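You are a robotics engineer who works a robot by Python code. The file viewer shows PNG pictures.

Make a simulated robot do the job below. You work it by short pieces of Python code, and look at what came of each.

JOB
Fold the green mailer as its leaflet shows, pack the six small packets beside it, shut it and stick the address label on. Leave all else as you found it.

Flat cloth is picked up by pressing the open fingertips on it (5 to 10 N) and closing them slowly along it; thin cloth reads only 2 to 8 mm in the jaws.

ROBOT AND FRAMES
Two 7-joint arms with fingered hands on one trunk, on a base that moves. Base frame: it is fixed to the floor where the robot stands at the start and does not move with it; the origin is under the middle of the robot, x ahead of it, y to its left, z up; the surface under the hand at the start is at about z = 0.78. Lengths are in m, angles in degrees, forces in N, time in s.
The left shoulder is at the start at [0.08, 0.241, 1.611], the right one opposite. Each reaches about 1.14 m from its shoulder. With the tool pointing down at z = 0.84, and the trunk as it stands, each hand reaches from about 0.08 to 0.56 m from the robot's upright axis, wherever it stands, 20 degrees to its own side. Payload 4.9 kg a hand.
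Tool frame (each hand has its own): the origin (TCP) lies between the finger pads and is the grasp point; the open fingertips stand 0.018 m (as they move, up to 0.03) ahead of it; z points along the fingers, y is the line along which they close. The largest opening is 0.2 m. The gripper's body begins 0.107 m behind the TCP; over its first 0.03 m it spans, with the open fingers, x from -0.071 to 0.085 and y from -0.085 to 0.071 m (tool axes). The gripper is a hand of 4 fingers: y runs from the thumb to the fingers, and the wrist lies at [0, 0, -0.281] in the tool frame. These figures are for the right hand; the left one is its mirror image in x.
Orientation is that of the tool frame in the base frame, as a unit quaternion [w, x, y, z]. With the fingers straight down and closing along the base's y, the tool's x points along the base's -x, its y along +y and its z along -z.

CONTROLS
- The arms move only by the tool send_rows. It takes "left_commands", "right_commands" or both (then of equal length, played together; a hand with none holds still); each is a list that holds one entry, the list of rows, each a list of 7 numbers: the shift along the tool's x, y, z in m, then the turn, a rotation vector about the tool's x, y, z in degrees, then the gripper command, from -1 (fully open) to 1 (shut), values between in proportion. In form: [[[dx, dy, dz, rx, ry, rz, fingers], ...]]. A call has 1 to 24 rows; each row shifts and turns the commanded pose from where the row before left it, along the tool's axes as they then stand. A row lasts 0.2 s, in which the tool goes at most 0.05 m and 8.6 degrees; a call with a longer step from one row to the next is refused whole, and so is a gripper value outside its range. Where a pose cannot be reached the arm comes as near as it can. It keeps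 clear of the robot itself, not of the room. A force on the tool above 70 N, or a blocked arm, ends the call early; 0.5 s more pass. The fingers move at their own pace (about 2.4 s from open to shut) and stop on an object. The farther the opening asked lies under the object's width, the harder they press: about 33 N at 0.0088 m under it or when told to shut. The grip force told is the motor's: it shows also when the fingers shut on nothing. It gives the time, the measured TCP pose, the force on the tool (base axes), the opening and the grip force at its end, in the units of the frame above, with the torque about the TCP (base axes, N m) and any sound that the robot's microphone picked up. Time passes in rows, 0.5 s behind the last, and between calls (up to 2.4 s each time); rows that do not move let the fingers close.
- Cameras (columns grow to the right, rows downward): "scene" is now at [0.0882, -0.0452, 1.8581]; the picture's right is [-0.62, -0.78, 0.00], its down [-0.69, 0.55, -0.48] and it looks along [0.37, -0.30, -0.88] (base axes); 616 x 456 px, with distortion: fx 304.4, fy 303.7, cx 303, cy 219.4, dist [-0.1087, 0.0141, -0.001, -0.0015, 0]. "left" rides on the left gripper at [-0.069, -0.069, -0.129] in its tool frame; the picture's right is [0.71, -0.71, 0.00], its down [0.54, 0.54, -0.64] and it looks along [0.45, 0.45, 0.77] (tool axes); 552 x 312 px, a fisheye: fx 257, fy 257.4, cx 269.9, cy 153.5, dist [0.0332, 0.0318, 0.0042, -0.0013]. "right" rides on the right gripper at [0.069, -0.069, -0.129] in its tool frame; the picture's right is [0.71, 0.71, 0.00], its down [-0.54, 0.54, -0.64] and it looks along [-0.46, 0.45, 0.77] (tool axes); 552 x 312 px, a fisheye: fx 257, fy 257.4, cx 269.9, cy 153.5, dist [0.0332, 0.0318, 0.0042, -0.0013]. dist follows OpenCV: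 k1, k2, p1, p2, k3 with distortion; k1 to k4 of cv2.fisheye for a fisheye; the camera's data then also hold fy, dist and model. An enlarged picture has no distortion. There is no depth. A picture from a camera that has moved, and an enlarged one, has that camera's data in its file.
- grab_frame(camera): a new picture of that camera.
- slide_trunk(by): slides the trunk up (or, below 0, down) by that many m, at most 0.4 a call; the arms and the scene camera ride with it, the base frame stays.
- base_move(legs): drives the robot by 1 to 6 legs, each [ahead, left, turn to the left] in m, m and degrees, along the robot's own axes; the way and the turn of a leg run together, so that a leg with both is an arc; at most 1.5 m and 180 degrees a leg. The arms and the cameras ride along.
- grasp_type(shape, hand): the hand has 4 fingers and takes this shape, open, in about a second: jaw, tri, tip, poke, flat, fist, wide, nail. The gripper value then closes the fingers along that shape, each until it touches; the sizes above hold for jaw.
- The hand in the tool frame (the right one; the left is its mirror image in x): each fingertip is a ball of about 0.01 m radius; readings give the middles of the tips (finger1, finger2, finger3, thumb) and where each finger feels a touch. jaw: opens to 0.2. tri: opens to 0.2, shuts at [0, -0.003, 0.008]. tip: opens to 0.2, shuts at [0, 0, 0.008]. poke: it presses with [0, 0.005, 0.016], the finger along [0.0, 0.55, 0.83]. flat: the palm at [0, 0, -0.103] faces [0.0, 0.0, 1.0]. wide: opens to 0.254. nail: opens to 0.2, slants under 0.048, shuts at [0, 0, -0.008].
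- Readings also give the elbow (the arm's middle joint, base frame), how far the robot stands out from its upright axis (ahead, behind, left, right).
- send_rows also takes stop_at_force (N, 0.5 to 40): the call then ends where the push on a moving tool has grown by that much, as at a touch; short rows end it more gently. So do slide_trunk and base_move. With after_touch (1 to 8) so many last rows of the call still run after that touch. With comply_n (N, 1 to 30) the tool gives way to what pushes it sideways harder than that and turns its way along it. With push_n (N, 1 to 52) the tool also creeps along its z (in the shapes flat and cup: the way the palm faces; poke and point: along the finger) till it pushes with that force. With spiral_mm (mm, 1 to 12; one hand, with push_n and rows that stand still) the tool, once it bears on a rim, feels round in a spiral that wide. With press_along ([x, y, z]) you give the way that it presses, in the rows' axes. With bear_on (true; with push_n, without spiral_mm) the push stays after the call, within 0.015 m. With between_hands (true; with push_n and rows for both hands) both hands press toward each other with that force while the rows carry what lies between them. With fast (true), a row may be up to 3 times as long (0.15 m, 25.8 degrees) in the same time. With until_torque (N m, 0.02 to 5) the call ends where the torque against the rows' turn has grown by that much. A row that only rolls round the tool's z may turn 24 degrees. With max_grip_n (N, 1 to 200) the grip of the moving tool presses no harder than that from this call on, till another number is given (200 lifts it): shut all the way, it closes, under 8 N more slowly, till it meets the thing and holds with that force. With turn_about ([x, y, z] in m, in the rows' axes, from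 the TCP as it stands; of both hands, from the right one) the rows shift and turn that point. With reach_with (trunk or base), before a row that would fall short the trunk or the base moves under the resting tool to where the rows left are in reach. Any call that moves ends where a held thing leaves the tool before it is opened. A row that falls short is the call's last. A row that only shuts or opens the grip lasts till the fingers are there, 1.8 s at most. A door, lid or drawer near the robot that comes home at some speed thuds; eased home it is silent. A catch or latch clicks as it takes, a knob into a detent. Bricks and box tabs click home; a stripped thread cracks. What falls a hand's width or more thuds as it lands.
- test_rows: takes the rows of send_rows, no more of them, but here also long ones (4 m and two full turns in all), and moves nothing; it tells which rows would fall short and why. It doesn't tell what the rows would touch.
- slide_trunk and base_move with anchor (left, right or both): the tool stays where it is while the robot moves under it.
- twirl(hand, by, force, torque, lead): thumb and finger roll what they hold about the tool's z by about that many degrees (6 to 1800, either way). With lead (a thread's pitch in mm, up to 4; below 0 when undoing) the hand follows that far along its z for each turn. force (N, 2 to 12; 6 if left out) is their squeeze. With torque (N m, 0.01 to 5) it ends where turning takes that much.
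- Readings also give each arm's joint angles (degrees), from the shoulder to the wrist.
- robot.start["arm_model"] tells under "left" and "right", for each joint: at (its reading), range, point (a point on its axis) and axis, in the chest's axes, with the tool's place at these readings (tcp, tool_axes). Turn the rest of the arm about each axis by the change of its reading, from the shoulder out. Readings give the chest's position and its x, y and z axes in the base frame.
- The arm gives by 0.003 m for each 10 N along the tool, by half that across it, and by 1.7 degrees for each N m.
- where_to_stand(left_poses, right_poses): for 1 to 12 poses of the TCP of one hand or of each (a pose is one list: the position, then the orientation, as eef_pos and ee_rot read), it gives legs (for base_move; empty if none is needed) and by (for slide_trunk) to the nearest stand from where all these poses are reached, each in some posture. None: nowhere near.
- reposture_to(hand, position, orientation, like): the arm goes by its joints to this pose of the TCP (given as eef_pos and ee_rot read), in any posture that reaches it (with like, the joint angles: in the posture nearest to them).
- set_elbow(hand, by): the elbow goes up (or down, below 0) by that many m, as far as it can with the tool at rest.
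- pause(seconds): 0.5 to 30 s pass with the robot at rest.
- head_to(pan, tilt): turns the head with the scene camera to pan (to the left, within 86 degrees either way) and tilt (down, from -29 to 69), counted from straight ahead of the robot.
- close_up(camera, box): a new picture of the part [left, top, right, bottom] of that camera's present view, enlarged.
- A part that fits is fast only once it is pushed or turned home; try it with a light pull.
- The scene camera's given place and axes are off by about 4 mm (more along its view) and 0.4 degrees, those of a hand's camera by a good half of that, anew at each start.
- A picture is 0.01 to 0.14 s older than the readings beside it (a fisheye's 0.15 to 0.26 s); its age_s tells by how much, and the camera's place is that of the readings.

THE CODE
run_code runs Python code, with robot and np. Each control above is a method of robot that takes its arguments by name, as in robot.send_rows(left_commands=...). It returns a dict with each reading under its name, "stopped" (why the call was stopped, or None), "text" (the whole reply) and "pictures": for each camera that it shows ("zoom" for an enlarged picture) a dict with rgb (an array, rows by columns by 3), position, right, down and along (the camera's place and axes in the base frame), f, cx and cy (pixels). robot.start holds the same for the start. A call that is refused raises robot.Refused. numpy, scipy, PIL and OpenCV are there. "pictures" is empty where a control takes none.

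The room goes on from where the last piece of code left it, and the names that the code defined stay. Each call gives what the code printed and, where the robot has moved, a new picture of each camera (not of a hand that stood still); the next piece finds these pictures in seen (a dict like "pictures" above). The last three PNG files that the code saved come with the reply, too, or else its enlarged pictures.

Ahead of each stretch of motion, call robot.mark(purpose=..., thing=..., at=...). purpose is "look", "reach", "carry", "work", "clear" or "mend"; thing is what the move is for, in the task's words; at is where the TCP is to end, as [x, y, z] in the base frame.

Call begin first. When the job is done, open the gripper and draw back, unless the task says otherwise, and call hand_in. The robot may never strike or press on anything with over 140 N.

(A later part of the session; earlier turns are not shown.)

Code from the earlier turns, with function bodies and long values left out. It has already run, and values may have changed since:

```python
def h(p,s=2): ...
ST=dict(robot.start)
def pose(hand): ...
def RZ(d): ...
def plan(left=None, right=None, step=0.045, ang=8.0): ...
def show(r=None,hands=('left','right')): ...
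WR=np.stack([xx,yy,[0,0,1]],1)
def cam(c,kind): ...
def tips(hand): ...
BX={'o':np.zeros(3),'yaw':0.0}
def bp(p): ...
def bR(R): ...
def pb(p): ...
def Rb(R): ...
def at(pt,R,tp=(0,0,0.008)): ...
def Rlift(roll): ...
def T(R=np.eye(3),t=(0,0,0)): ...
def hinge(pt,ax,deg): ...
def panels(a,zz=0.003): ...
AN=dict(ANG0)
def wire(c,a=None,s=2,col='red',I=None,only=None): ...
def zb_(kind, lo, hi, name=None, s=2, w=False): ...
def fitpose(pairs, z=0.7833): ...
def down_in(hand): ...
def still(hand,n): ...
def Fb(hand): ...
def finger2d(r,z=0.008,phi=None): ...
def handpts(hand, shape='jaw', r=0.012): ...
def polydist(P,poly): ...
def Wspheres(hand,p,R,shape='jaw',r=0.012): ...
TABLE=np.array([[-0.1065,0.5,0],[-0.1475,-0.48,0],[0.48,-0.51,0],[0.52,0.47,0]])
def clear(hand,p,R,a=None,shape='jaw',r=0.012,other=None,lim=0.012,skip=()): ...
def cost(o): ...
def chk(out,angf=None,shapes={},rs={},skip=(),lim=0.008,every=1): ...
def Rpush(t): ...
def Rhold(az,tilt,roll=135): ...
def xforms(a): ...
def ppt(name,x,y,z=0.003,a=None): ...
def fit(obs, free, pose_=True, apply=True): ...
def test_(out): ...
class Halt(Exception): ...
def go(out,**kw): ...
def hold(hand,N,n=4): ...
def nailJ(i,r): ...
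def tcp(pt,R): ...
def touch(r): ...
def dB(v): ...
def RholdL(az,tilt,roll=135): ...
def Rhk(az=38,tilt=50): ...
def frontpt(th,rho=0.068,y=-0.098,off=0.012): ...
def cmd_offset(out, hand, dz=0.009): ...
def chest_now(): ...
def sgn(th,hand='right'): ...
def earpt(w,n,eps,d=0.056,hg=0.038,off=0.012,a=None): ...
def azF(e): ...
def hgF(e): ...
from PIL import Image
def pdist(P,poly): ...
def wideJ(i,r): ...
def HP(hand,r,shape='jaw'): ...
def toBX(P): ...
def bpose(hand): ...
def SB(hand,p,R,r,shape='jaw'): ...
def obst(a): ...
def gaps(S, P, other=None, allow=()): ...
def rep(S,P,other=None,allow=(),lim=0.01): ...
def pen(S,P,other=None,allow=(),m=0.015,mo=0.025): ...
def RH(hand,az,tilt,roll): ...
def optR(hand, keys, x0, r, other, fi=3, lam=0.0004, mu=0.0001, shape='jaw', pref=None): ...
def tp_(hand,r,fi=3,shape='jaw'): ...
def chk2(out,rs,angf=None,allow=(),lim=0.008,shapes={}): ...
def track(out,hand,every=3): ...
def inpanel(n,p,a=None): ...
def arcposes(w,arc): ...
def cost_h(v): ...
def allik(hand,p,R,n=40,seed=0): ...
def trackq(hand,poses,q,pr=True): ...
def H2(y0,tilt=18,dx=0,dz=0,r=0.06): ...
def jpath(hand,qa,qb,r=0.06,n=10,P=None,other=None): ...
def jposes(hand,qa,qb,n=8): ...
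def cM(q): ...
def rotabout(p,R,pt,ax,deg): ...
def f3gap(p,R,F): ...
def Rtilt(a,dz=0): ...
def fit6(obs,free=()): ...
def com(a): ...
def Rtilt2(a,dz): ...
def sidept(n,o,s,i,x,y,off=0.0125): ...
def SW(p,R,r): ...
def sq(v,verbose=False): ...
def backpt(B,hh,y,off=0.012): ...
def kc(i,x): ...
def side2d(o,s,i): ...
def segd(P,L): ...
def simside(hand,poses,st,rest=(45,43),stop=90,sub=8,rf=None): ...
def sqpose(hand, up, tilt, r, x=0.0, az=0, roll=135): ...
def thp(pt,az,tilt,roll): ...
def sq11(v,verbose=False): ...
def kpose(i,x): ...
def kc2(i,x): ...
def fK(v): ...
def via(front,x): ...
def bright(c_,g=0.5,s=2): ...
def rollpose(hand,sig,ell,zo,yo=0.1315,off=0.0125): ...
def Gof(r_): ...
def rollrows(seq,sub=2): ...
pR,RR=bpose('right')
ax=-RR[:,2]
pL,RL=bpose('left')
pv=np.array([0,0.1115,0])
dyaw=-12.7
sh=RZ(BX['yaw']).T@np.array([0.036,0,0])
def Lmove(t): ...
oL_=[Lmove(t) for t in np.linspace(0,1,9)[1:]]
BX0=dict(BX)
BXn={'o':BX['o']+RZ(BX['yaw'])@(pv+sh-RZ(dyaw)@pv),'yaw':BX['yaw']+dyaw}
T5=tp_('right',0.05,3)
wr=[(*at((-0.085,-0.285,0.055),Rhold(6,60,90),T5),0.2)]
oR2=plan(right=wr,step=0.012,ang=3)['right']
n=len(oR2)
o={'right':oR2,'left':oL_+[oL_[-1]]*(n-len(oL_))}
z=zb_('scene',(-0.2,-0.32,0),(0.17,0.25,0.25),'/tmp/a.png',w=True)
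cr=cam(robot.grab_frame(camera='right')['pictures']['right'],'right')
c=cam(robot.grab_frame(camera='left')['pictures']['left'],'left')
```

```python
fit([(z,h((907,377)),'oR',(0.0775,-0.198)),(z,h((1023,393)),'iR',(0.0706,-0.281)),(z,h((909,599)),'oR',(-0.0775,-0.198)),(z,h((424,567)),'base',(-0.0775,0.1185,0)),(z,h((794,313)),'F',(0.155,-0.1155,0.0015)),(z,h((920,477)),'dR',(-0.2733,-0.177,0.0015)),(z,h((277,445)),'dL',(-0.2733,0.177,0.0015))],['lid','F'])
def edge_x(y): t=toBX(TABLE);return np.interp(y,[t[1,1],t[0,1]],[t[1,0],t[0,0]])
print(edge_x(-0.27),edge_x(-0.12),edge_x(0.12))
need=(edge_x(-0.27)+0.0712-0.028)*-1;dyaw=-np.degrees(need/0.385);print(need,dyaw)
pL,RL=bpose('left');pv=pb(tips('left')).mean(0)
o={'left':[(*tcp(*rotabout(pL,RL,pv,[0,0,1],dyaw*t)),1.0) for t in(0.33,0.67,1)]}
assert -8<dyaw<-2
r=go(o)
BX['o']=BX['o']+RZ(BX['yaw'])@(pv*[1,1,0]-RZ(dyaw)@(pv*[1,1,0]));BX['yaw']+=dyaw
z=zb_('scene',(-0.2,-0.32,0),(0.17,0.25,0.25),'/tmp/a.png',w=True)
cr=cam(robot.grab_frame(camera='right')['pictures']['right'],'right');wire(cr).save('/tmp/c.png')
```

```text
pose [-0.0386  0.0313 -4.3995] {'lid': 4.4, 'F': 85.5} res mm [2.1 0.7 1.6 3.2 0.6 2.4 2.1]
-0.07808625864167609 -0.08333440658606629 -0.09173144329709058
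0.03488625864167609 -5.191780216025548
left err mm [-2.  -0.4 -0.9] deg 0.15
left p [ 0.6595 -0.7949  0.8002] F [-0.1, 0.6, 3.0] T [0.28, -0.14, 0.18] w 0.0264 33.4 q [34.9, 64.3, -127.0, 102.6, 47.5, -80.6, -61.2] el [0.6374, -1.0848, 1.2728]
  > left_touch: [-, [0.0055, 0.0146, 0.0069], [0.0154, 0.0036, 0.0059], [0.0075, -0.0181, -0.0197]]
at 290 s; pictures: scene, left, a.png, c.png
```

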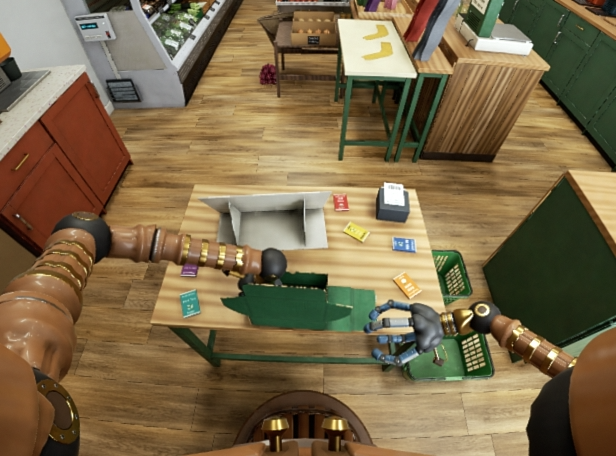

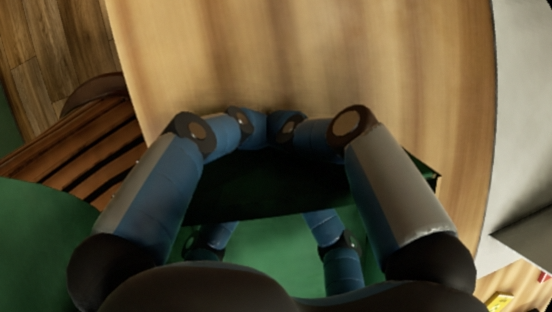

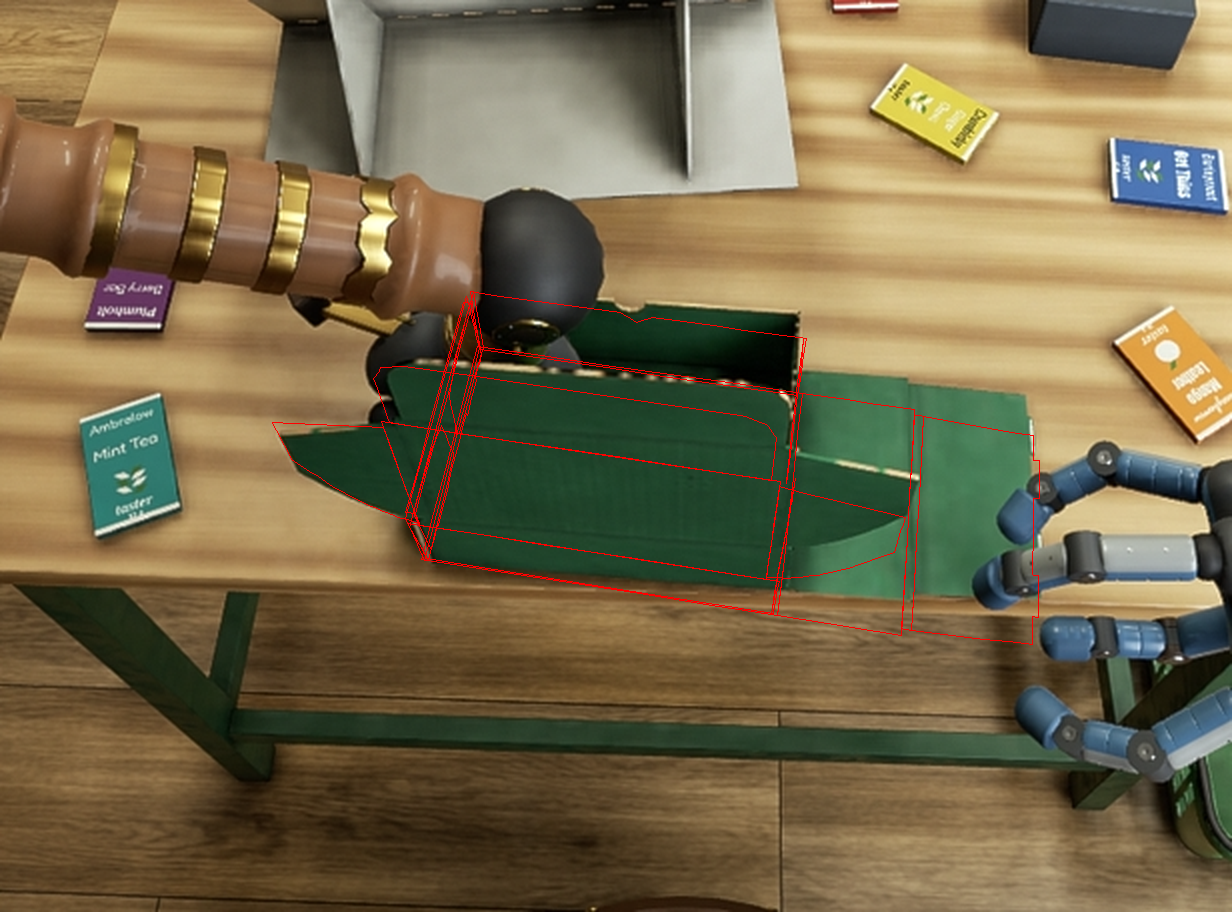

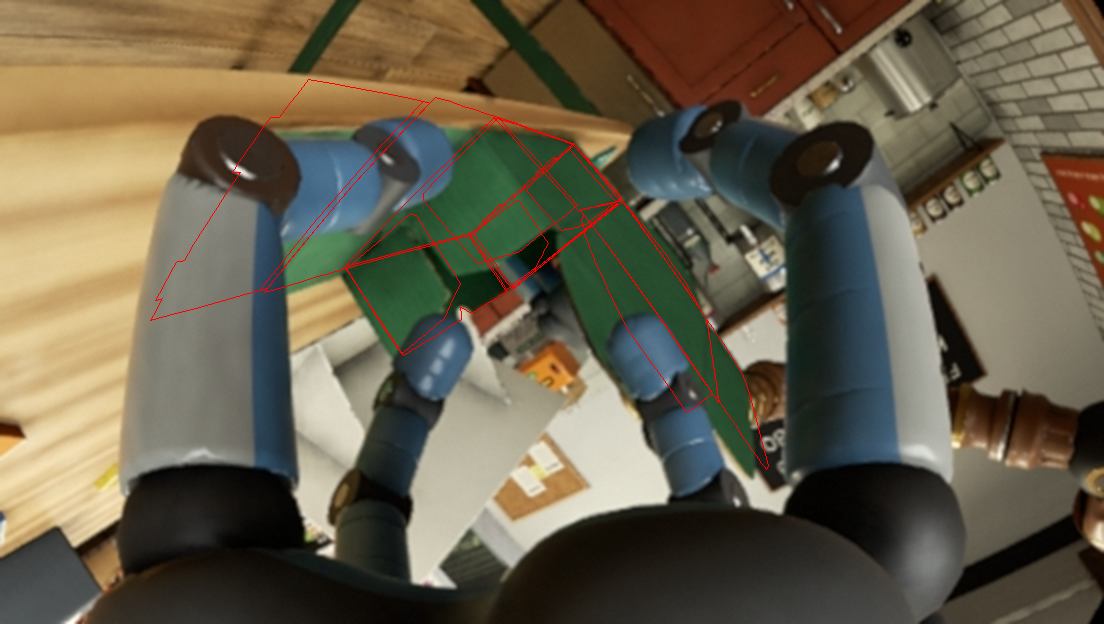

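```python
BX['o']=np.array([-0.0386,0.0313,0]);BX['yaw']=-4.6
def Tb(hand): return np.array(ST[hand+'_wrist_torque'])@(WR@RZ(BX['yaw']))
print(Tb('left'))
pL,RL=bpose('left');pv=pb(tips('left')).mean(0)
o={'left':[(*tcp(*rotabout(pL,RL,pv,[1,0,0],-a)),1.0) for a in(2.5,5,7.5,10)]}
r=go(o);print(Tb('left'),Fb('left'),Rb(pose('left')[1])[:,2])
z=zb_('scene',(-0.2,-0.32,0),(0.17,0.25,0.25),'/tmp/a.png',w=True)
cr=cam(robot.grab_frame(camera='right')['pictures']['right'],'right');wire(cr).save('/tmp/c.png')
```

```text
[-0.313   0.0061  0.18  ]
left err mm [2.1 0.  0.4] deg 0.55
left p [ 0.6614 -0.7952  0.7993] F [-0.5, 1.0, 4.3] T [0.09, -0.03, 0.05] w 0.0259 33.0 q [42.2, 65.0, -127.8, 105.5, 47.2, -71.4, -65.6] el [0.6424, -1.1337, 1.2763]
  > left_touch: [-, [0.0055, 0.0147, 0.0047], [0.0143, 0.0037, 0.0039], -]
[-0.0942 -0.0116  0.05  ] [ 0.8812 -0.6881  4.3   ] [ 0.0536  0.1283 -0.9903]
at 292 s; pictures: scene, left, a.png, c.png
```

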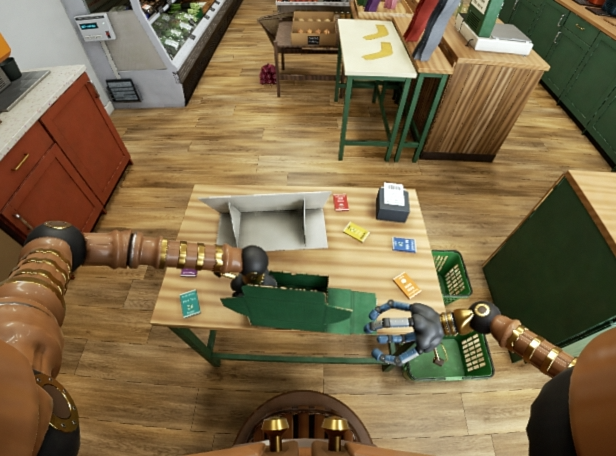

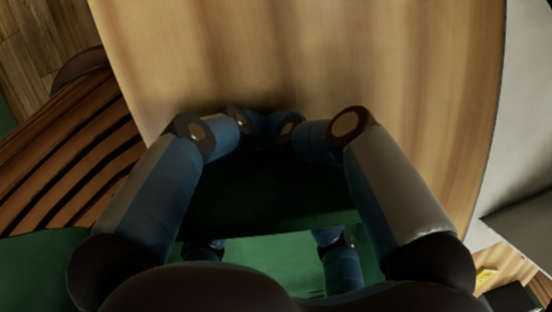

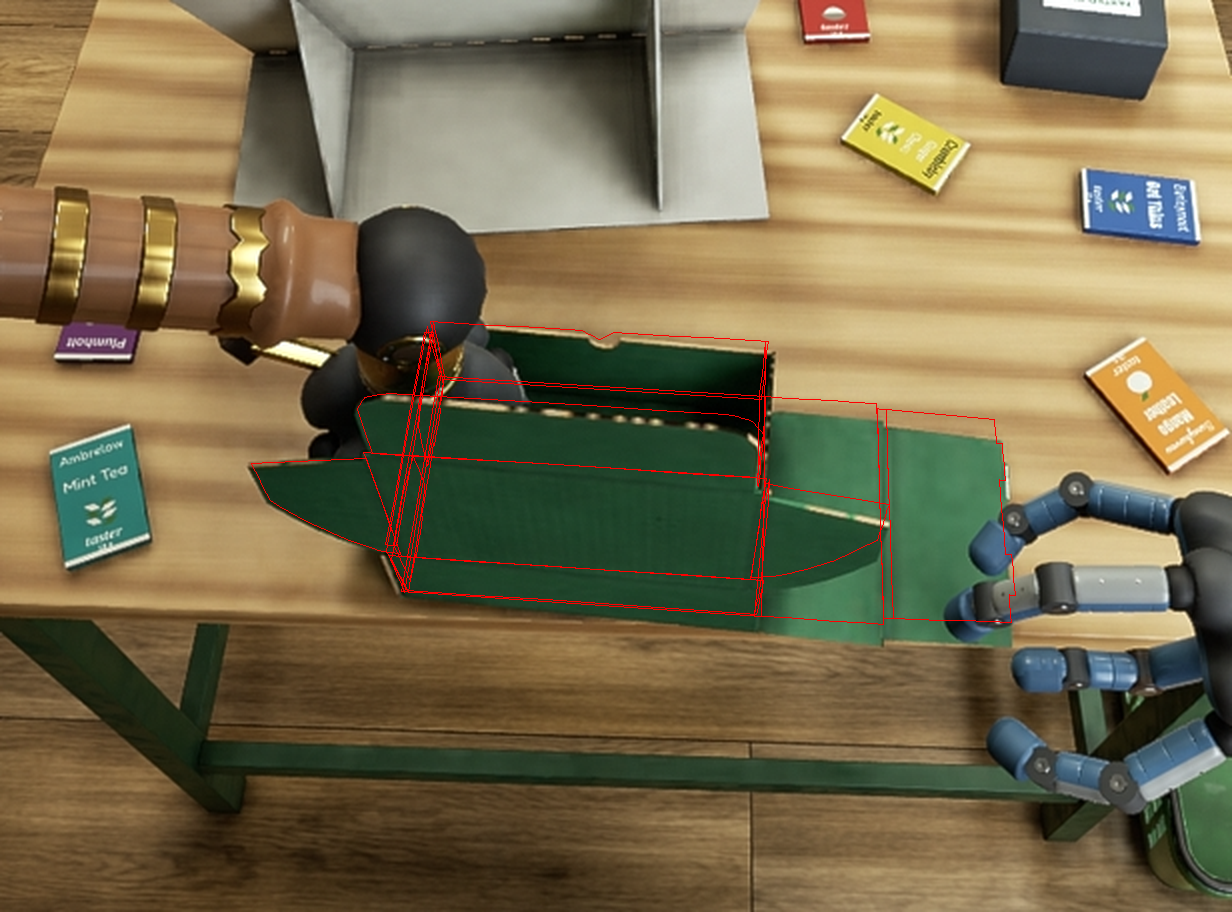

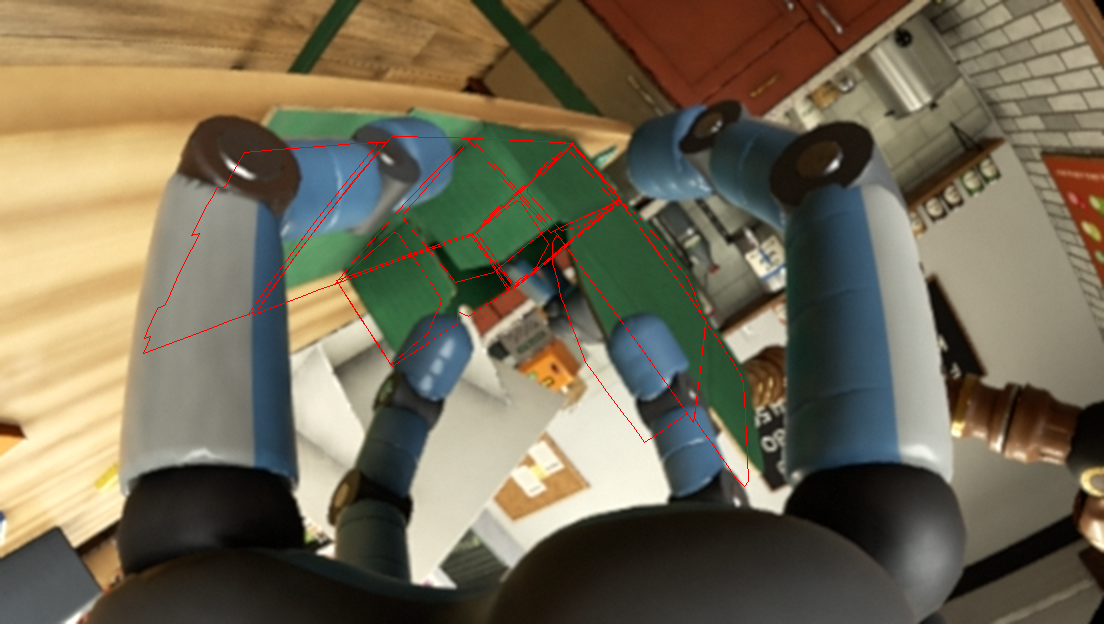

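```python
import inspect
cs=cam(robot.grab_frame(camera='scene')['pictures']['scene'],'scene')
Image.fromarray(cs['rgb']).resize((1232,912),Image.LANCZOS).save('s.png')
z=zb_('scene',(-0.2,-0.33,0),(0.1,0.2,0.16),'z.png',w=True)
cr=cam(robot.grab_frame(camera='right')['pictures']['right'],'right')
wire(cr).save('r.png')
show()
```

```text
left p [ 0.6614 -0.7952  0.7993] F [-0.5, 1.0, 4.3] T [0.09, -0.03, 0.05] w 0.0259 33.0 q [42.2, 65.0, -127.8, 105.5, 47.2, -71.4, -65.6] el [0.6424, -1.1337, 1.2763]
right p [ 0.9304 -0.5026  0.8827] F [0.8, -0.3, -0.2] T [0.0, -0.03, 0.0] w 0.0794 0.0 q [102.0, 59.9, -136.6, 107.4, 114.1, -49.4, -101.2] el [1.3879, -0.2519, 1.2361]
at 292 s; pictures: s.png, z.png, r.png
```

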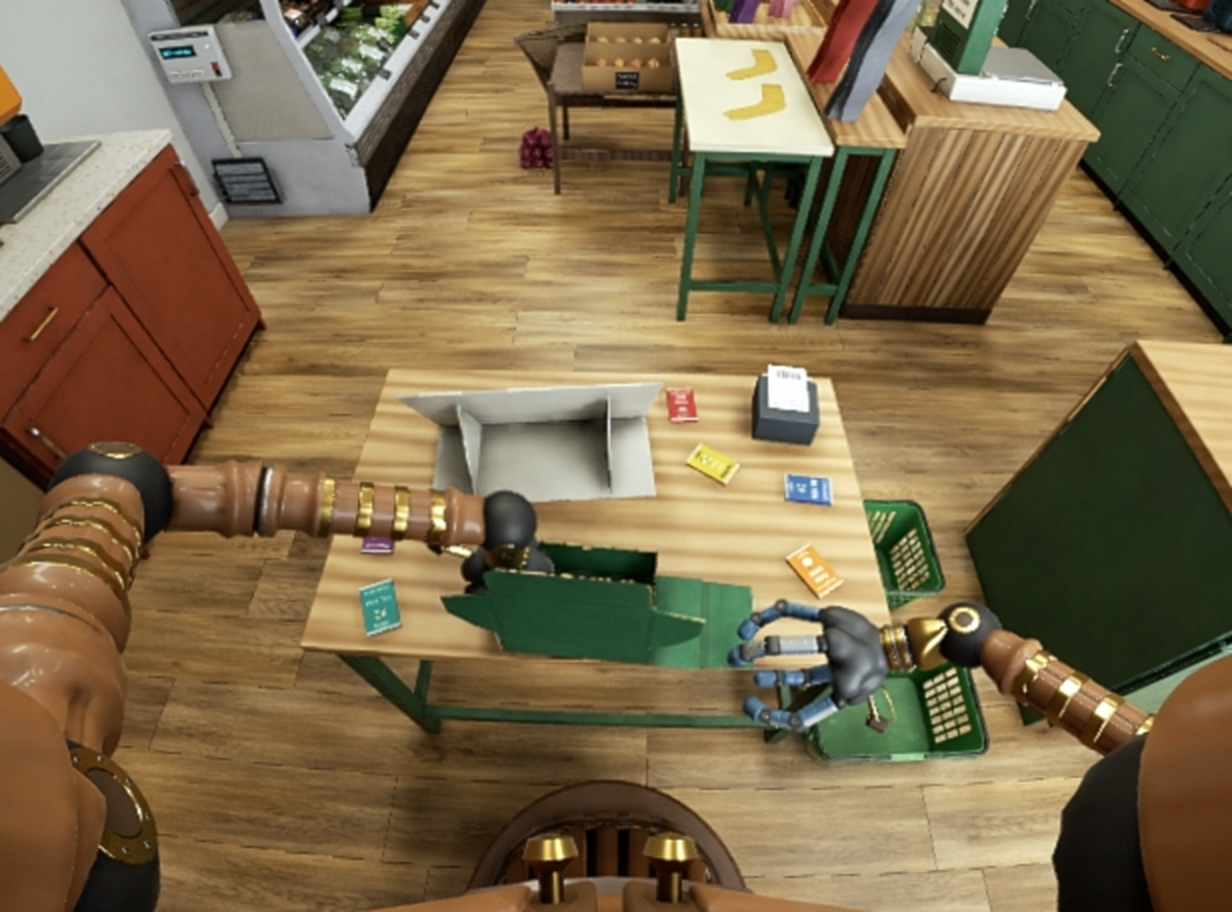

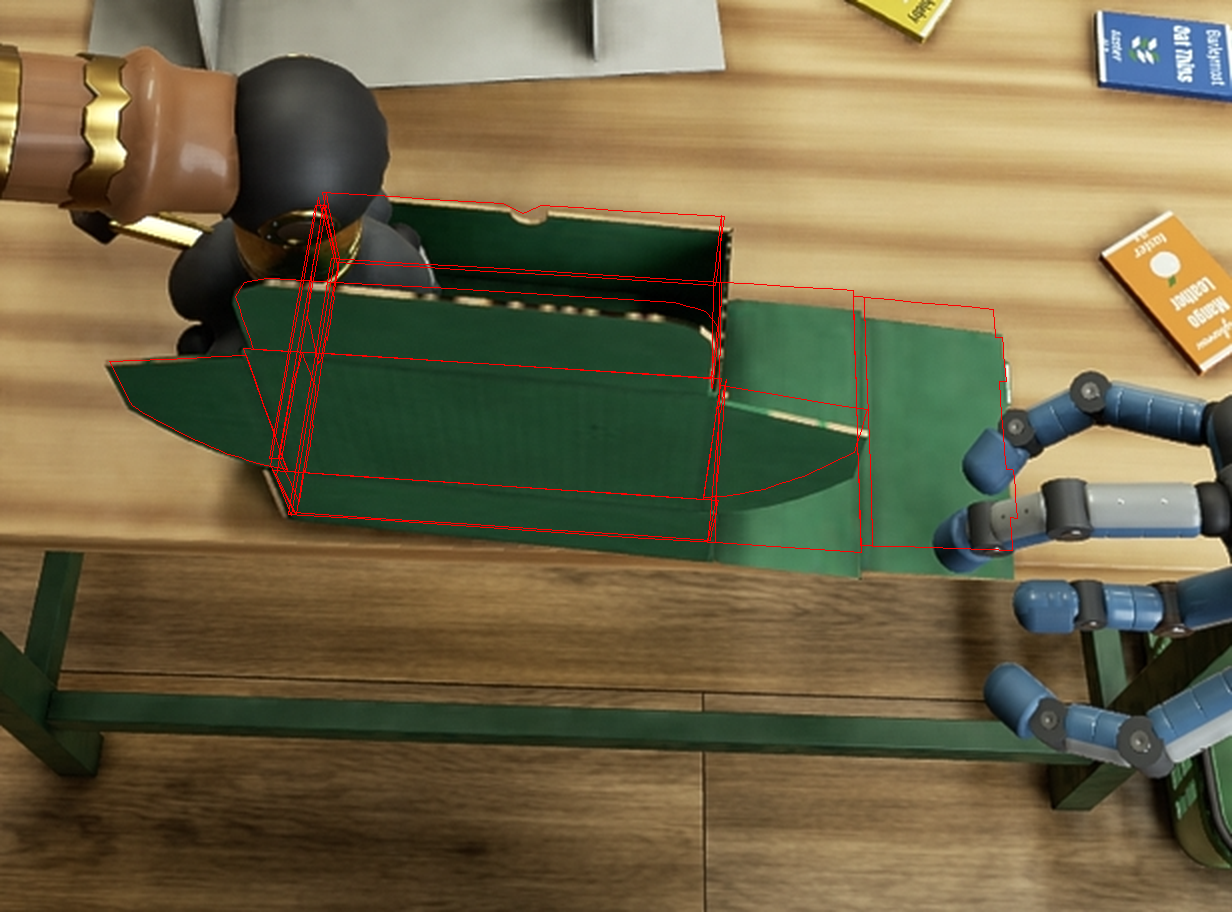

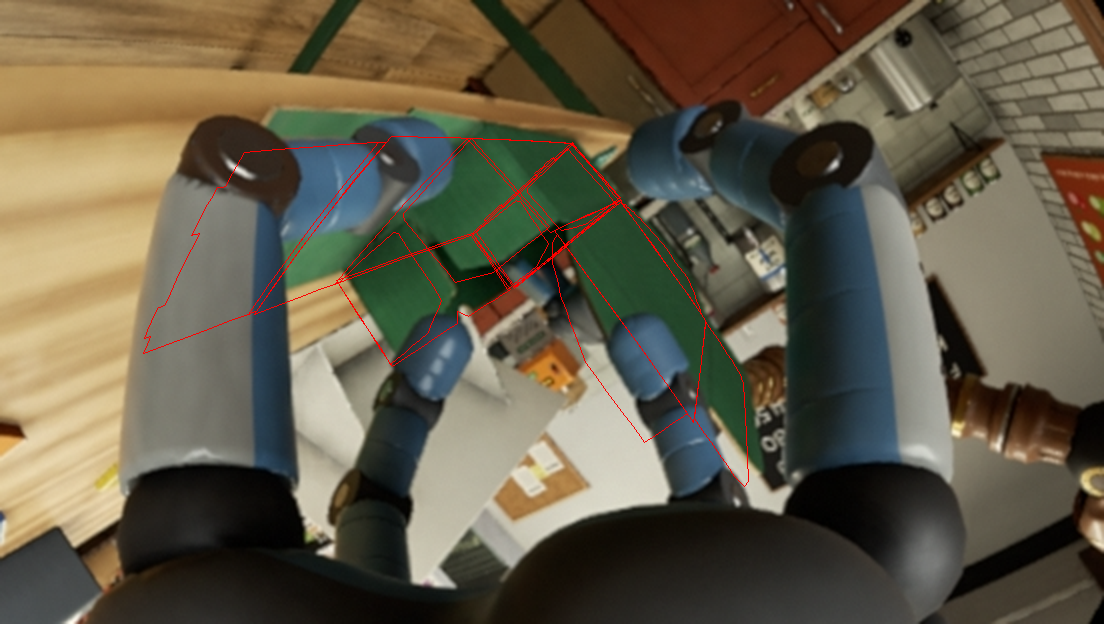

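```python
obs=[(z,h((861,312)),'oR',(0.0775,-0.198)),(z,h((860,578)),'oR',(-0.0775,-0.198)),(z,h((1001,335)),'iR',(0.0706,-0.281)),(z,h((1013,578)),'iR',(-0.0706,-0.281)),
(z,h((288,518)),'base',(-0.0775,0.1185,0)),(z,h((733,229)),'F',(0.155,-0.1155,0.0015)),(z,h((867,433)),'dR',(-0.2733,-0.177,0.0015)),(z,h((107,364)),'dL',(-0.2733,0.177,0.0015))]
fit(obs,['F','lid','dR','dL'])
print(BX)
for y in(0.12,0,-0.12,-0.2,-0.28): print(y,edge_x(y))
wire(z).save('z.png');wire(cr).save('r.png')
print(bpose('left'));print(pb(tips('left')).round(4));print(bpose('right'));print(pb(tips('right')).round(4))
print(Fb('left'),Tb('left'))
```

```text
pose [-0.0446  0.03   -6.6458] {'F': 84.6, 'lid': 8.1, 'dR': -0.9, 'dL': -3.5} res mm [0.7 0.7 0.7 0.9 0.6 0.5 0.1 0. ]
{'o': array([-0.0446,  0.03  ,  0.    ]), 'yaw': np.float64(-6.645780636845105)}
0.12 -0.09066034884292365
0 -0.08174257807795554
-0.12 -0.07282480731298746
-0.2 -0.06687962680300871
-0.28 -0.060934446293029985
(array([0.0013, 0.1217, 0.0193]), array([[ 0.6138, -0.7879,  0.049 ],
       [-0.7861, -0.6043,  0.1301],
       [-0.0729, -0.1184, -0.9903]]))
[[-0.007   0.127   0.0141]
 [-0.0102  0.1018  0.0192]
 [ 0.0087  0.1021  0.0202]
 [ 0.0054  0.1257  0.0167]]
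(array([-0.1022, -0.262 ,  0.1027]), array([[-0.9982, -0.0279, -0.0523],
       [-0.0593,  0.4956,  0.8665],
       [ 0.0018,  0.8681, -0.4964]]))
[[-0.153  -0.2574  0.0994]
 [-0.1044 -0.2297  0.1427]
 [-0.0533 -0.2518  0.0984]
 [-0.1016 -0.2789  0.0556]]
[ 0.9052 -0.6563  4.3   ] [-0.0937 -0.0149  0.05  ]
at 292 s; pictures: z.png, r.png
```

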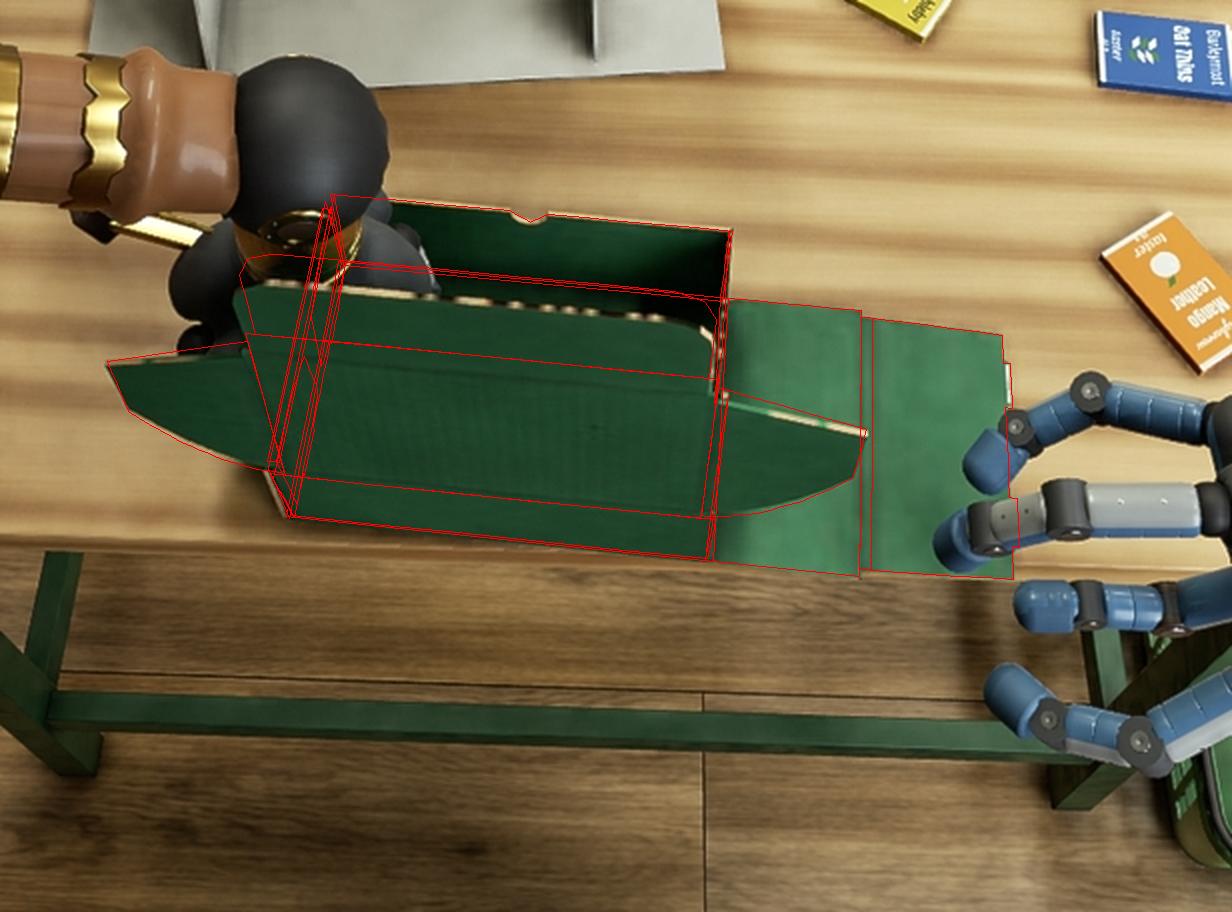

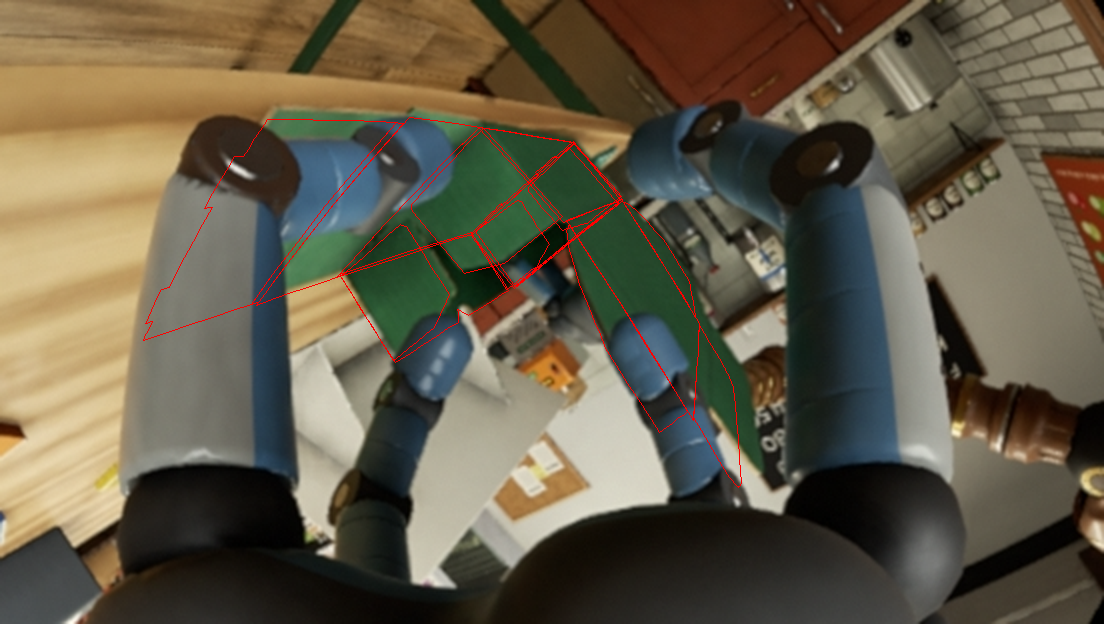

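```python
p,R=bpose('left')
p1,R1=rotabout(p,R,(0,0.116,0.014),(1,0,0),-6.0)
p1=p1+[-0.002,0,0.0005]
p2=p1+[-0.017,0,0]
out=plan(left=[(*tcp(p1,R1),1.0),(*tcp(p2,R1),1.0,0.006)],ang=3.1)
robot.mark(purpose='carry',thing='green mailer (right flap over the table edge)',at=bp(p2).tolist())
r=go(out)
print(Fb('left'),Tb('left'),pb(tips('left')).round(4))
z=zb_('scene',(-0.2,-0.33,0),(0.1,0.2,0.16),'z.png',w=True)
cr=cam(robot.grab_frame(camera='right')['pictures']['right'],'right')
wire(cr).save('r.png')
```

```text
left err mm [-0.5 -2.2 -1.1] deg 0.32
left p [ 0.6775 -0.8066  0.7981] F [-1.8, 1.2, 5.1] T [0.0, -0.01, 0.04] w 0.0259 32.7 q [47.7, 65.1, -129.7, 108.6, 46.5, -66.3, -67.3] el [0.6577, -1.1729, 1.2742]
  > left_touch: [-, [0.0043, 0.0157, 0.0013], [0.0145, 0.004, -0.0002], -]
[ 2.1507 -0.2335  5.1   ] [-0.0046  0.0089  0.04  ] [[-0.0259  0.1268  0.0124]
 [-0.0297  0.1045  0.02  ]
 [-0.0118  0.1032  0.0215]
 [-0.0141  0.1281  0.0151]]
at 293 s; pictures: scene, left, z.png, r.png
```

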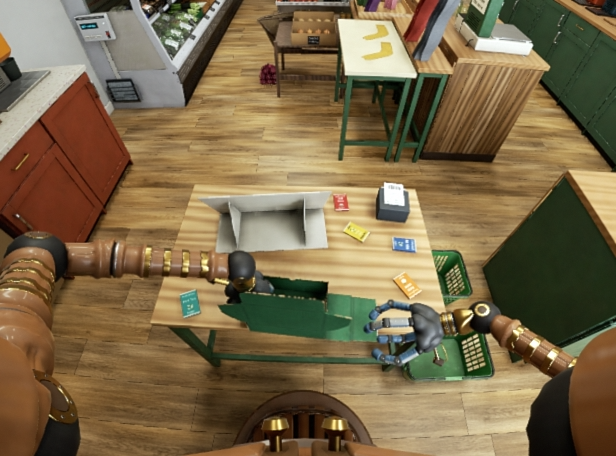

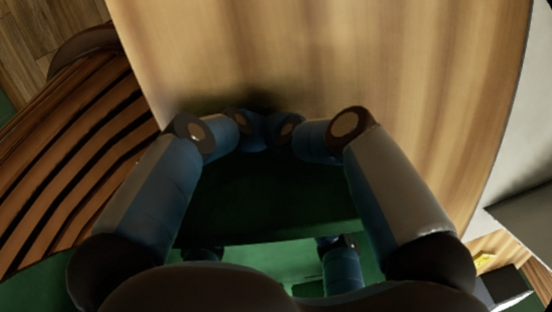

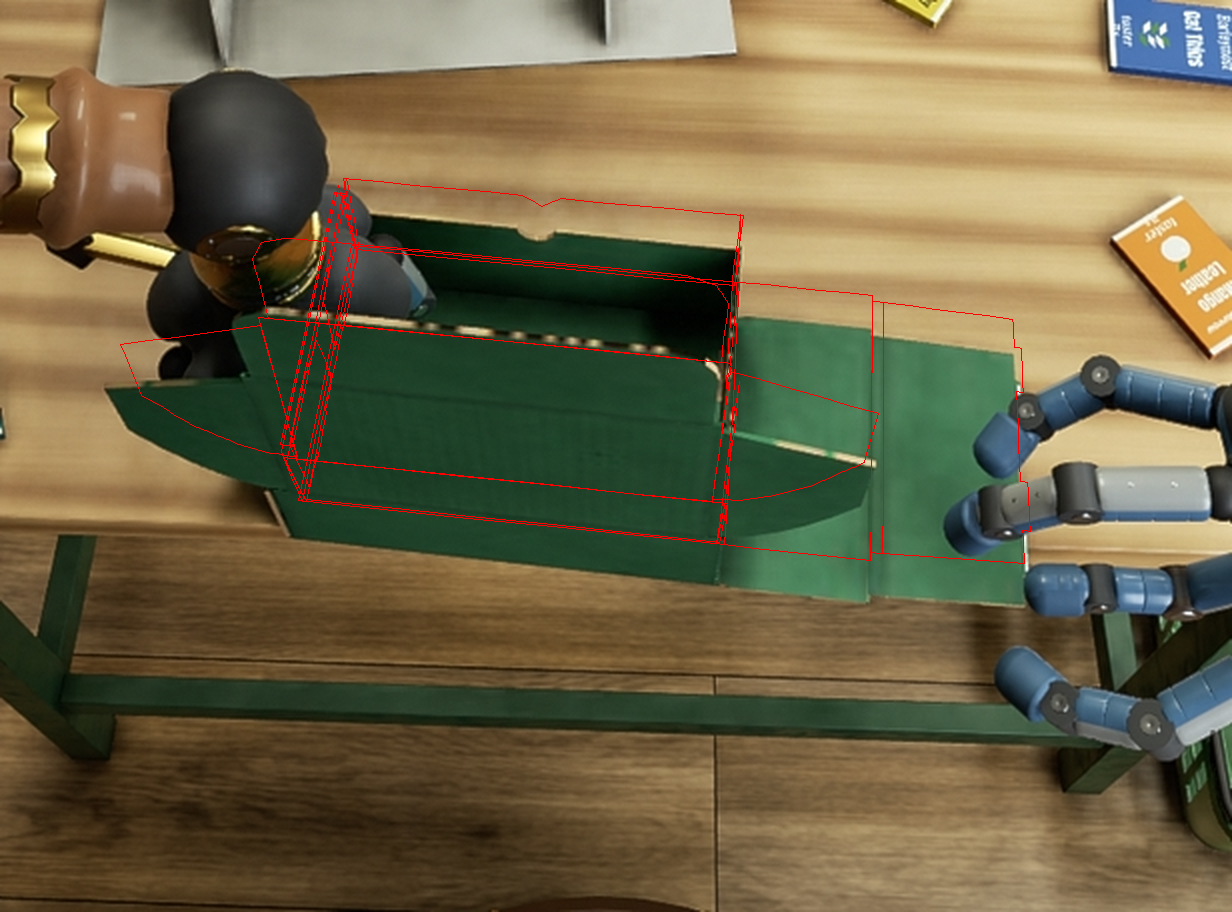

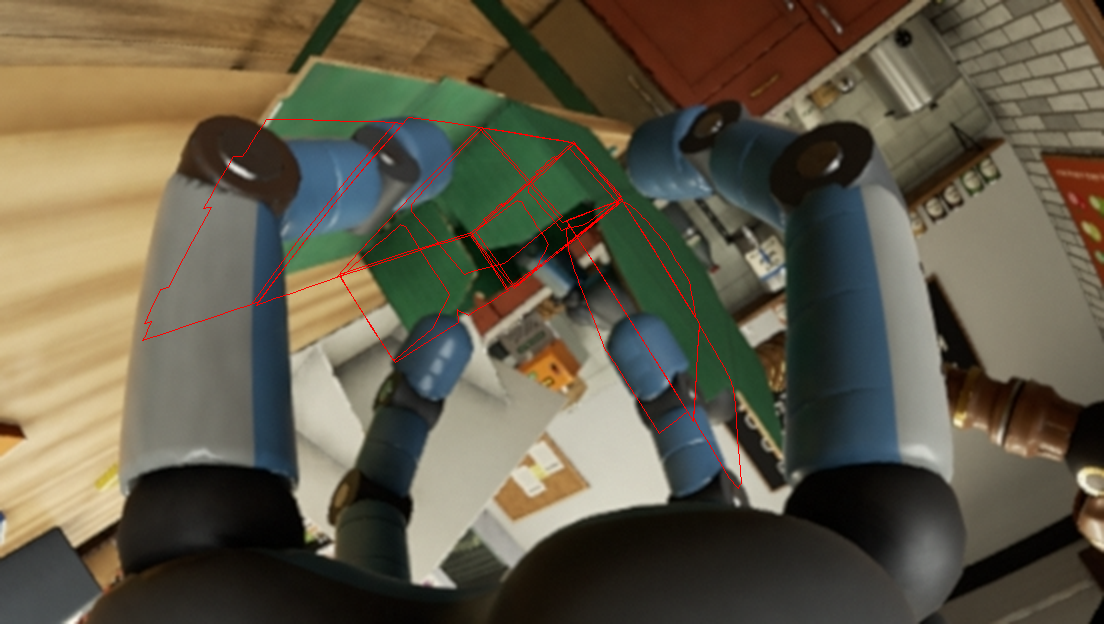

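```python
obs=[(z,h((870,330)),'oR',(0.0775,-0.198)),(z,h((868,602)),'oR',(-0.0775,-0.198)),(z,h((1013,354)),'iR',(0.0706,-0.281)),(z,h((1025,604)),'iR',(-0.0706,-0.281)),
(z,h((290,537)),'base',(-0.0775,0.1185,0)),(z,h((741,250)),'F',(0.155,-0.1155,0.0015)),(z,h((876,463)),'dR',(-0.2733,-0.177,0.0015)),(z,h((105,388)),'dL',(-0.2733,0.177,0.0015))]
AN['lid']=4.5
fit(obs,['F','dR','dL'])
print(BX)
for y in(0.12,0,-0.12,-0.2,-0.28): print(y,edge_x(y))
wire(z).save('z.png');wire(cr).save('r.png')
print(bpose('left'));print(pb(tips('left')).round(4));print(bpose('right'));print(pb(tips('right')).round(4))
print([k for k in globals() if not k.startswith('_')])
```

```text
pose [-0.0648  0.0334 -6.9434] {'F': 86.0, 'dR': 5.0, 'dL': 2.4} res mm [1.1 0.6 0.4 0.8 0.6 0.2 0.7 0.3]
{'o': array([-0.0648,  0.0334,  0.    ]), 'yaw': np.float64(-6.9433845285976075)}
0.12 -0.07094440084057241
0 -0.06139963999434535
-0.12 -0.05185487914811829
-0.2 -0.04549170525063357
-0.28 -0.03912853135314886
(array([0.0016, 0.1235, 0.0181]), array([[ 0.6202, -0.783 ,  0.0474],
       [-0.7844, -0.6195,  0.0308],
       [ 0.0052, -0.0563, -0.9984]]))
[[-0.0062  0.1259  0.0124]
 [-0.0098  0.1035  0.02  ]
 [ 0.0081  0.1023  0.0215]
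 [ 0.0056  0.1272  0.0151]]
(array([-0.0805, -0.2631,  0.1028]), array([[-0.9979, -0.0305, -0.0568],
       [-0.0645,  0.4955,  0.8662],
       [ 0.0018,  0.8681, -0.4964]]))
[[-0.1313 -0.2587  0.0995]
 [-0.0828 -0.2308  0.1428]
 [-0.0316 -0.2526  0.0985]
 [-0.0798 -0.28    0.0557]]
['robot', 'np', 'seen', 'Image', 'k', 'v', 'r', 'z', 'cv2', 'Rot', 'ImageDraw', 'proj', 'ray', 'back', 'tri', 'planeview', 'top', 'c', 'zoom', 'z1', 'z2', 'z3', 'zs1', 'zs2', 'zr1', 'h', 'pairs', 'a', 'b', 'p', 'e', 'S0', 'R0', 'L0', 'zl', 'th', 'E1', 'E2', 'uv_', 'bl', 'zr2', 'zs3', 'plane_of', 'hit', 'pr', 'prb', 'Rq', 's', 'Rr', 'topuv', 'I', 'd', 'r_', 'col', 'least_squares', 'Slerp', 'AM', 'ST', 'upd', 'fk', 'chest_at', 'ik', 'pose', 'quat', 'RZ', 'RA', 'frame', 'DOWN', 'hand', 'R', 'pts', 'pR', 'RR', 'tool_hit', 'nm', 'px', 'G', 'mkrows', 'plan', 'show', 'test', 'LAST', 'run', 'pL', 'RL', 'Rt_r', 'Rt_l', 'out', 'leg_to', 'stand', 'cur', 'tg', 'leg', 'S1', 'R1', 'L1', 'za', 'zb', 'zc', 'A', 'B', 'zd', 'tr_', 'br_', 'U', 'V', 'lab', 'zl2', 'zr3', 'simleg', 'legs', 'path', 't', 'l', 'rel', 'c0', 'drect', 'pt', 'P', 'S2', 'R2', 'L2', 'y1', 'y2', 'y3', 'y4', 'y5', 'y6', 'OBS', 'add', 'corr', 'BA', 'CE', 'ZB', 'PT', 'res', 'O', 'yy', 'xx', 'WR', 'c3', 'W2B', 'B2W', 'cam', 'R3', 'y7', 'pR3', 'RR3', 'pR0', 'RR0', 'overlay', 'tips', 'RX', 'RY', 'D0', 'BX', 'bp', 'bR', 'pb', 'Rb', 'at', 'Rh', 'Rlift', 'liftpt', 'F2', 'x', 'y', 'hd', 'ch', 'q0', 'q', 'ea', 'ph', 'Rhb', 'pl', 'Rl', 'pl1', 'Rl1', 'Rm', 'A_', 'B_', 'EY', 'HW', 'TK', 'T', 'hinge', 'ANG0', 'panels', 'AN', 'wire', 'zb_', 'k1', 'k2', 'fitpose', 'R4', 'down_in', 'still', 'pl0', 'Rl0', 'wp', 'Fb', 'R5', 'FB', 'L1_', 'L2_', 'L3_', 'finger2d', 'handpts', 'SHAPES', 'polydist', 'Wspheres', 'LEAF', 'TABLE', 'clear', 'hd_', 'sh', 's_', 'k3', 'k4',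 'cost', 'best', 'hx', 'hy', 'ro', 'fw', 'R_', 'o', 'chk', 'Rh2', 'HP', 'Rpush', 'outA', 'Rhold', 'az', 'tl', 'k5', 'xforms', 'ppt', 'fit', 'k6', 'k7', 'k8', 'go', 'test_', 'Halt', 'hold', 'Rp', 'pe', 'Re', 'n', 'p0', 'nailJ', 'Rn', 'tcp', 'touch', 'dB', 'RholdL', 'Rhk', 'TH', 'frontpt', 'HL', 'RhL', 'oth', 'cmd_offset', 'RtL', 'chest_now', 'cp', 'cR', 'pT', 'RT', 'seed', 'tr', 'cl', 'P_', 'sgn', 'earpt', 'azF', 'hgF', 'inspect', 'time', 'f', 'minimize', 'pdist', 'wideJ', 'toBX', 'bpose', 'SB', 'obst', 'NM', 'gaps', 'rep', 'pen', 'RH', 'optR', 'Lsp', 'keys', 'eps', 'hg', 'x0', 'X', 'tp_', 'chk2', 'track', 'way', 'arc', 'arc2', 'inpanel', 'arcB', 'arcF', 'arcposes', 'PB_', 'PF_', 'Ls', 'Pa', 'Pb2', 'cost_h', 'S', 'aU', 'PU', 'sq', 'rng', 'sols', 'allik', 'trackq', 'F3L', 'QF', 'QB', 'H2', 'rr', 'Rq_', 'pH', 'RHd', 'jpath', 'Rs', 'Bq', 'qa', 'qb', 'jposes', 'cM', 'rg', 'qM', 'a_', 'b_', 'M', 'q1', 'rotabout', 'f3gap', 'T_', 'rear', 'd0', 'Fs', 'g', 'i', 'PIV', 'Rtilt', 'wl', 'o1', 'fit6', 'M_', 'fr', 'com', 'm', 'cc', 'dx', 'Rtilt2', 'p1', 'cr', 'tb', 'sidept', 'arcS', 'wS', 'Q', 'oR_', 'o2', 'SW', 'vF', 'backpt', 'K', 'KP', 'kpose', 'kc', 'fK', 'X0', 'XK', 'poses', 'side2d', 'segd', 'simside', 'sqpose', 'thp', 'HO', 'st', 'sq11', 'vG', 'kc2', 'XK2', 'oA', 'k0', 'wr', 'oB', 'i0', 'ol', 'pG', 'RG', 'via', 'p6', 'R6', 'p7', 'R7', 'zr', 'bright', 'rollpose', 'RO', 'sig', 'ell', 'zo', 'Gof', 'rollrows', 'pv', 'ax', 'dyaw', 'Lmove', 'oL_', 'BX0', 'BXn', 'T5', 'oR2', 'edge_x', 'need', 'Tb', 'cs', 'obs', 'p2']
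at 293 s; pictures: z.png, r.png
```

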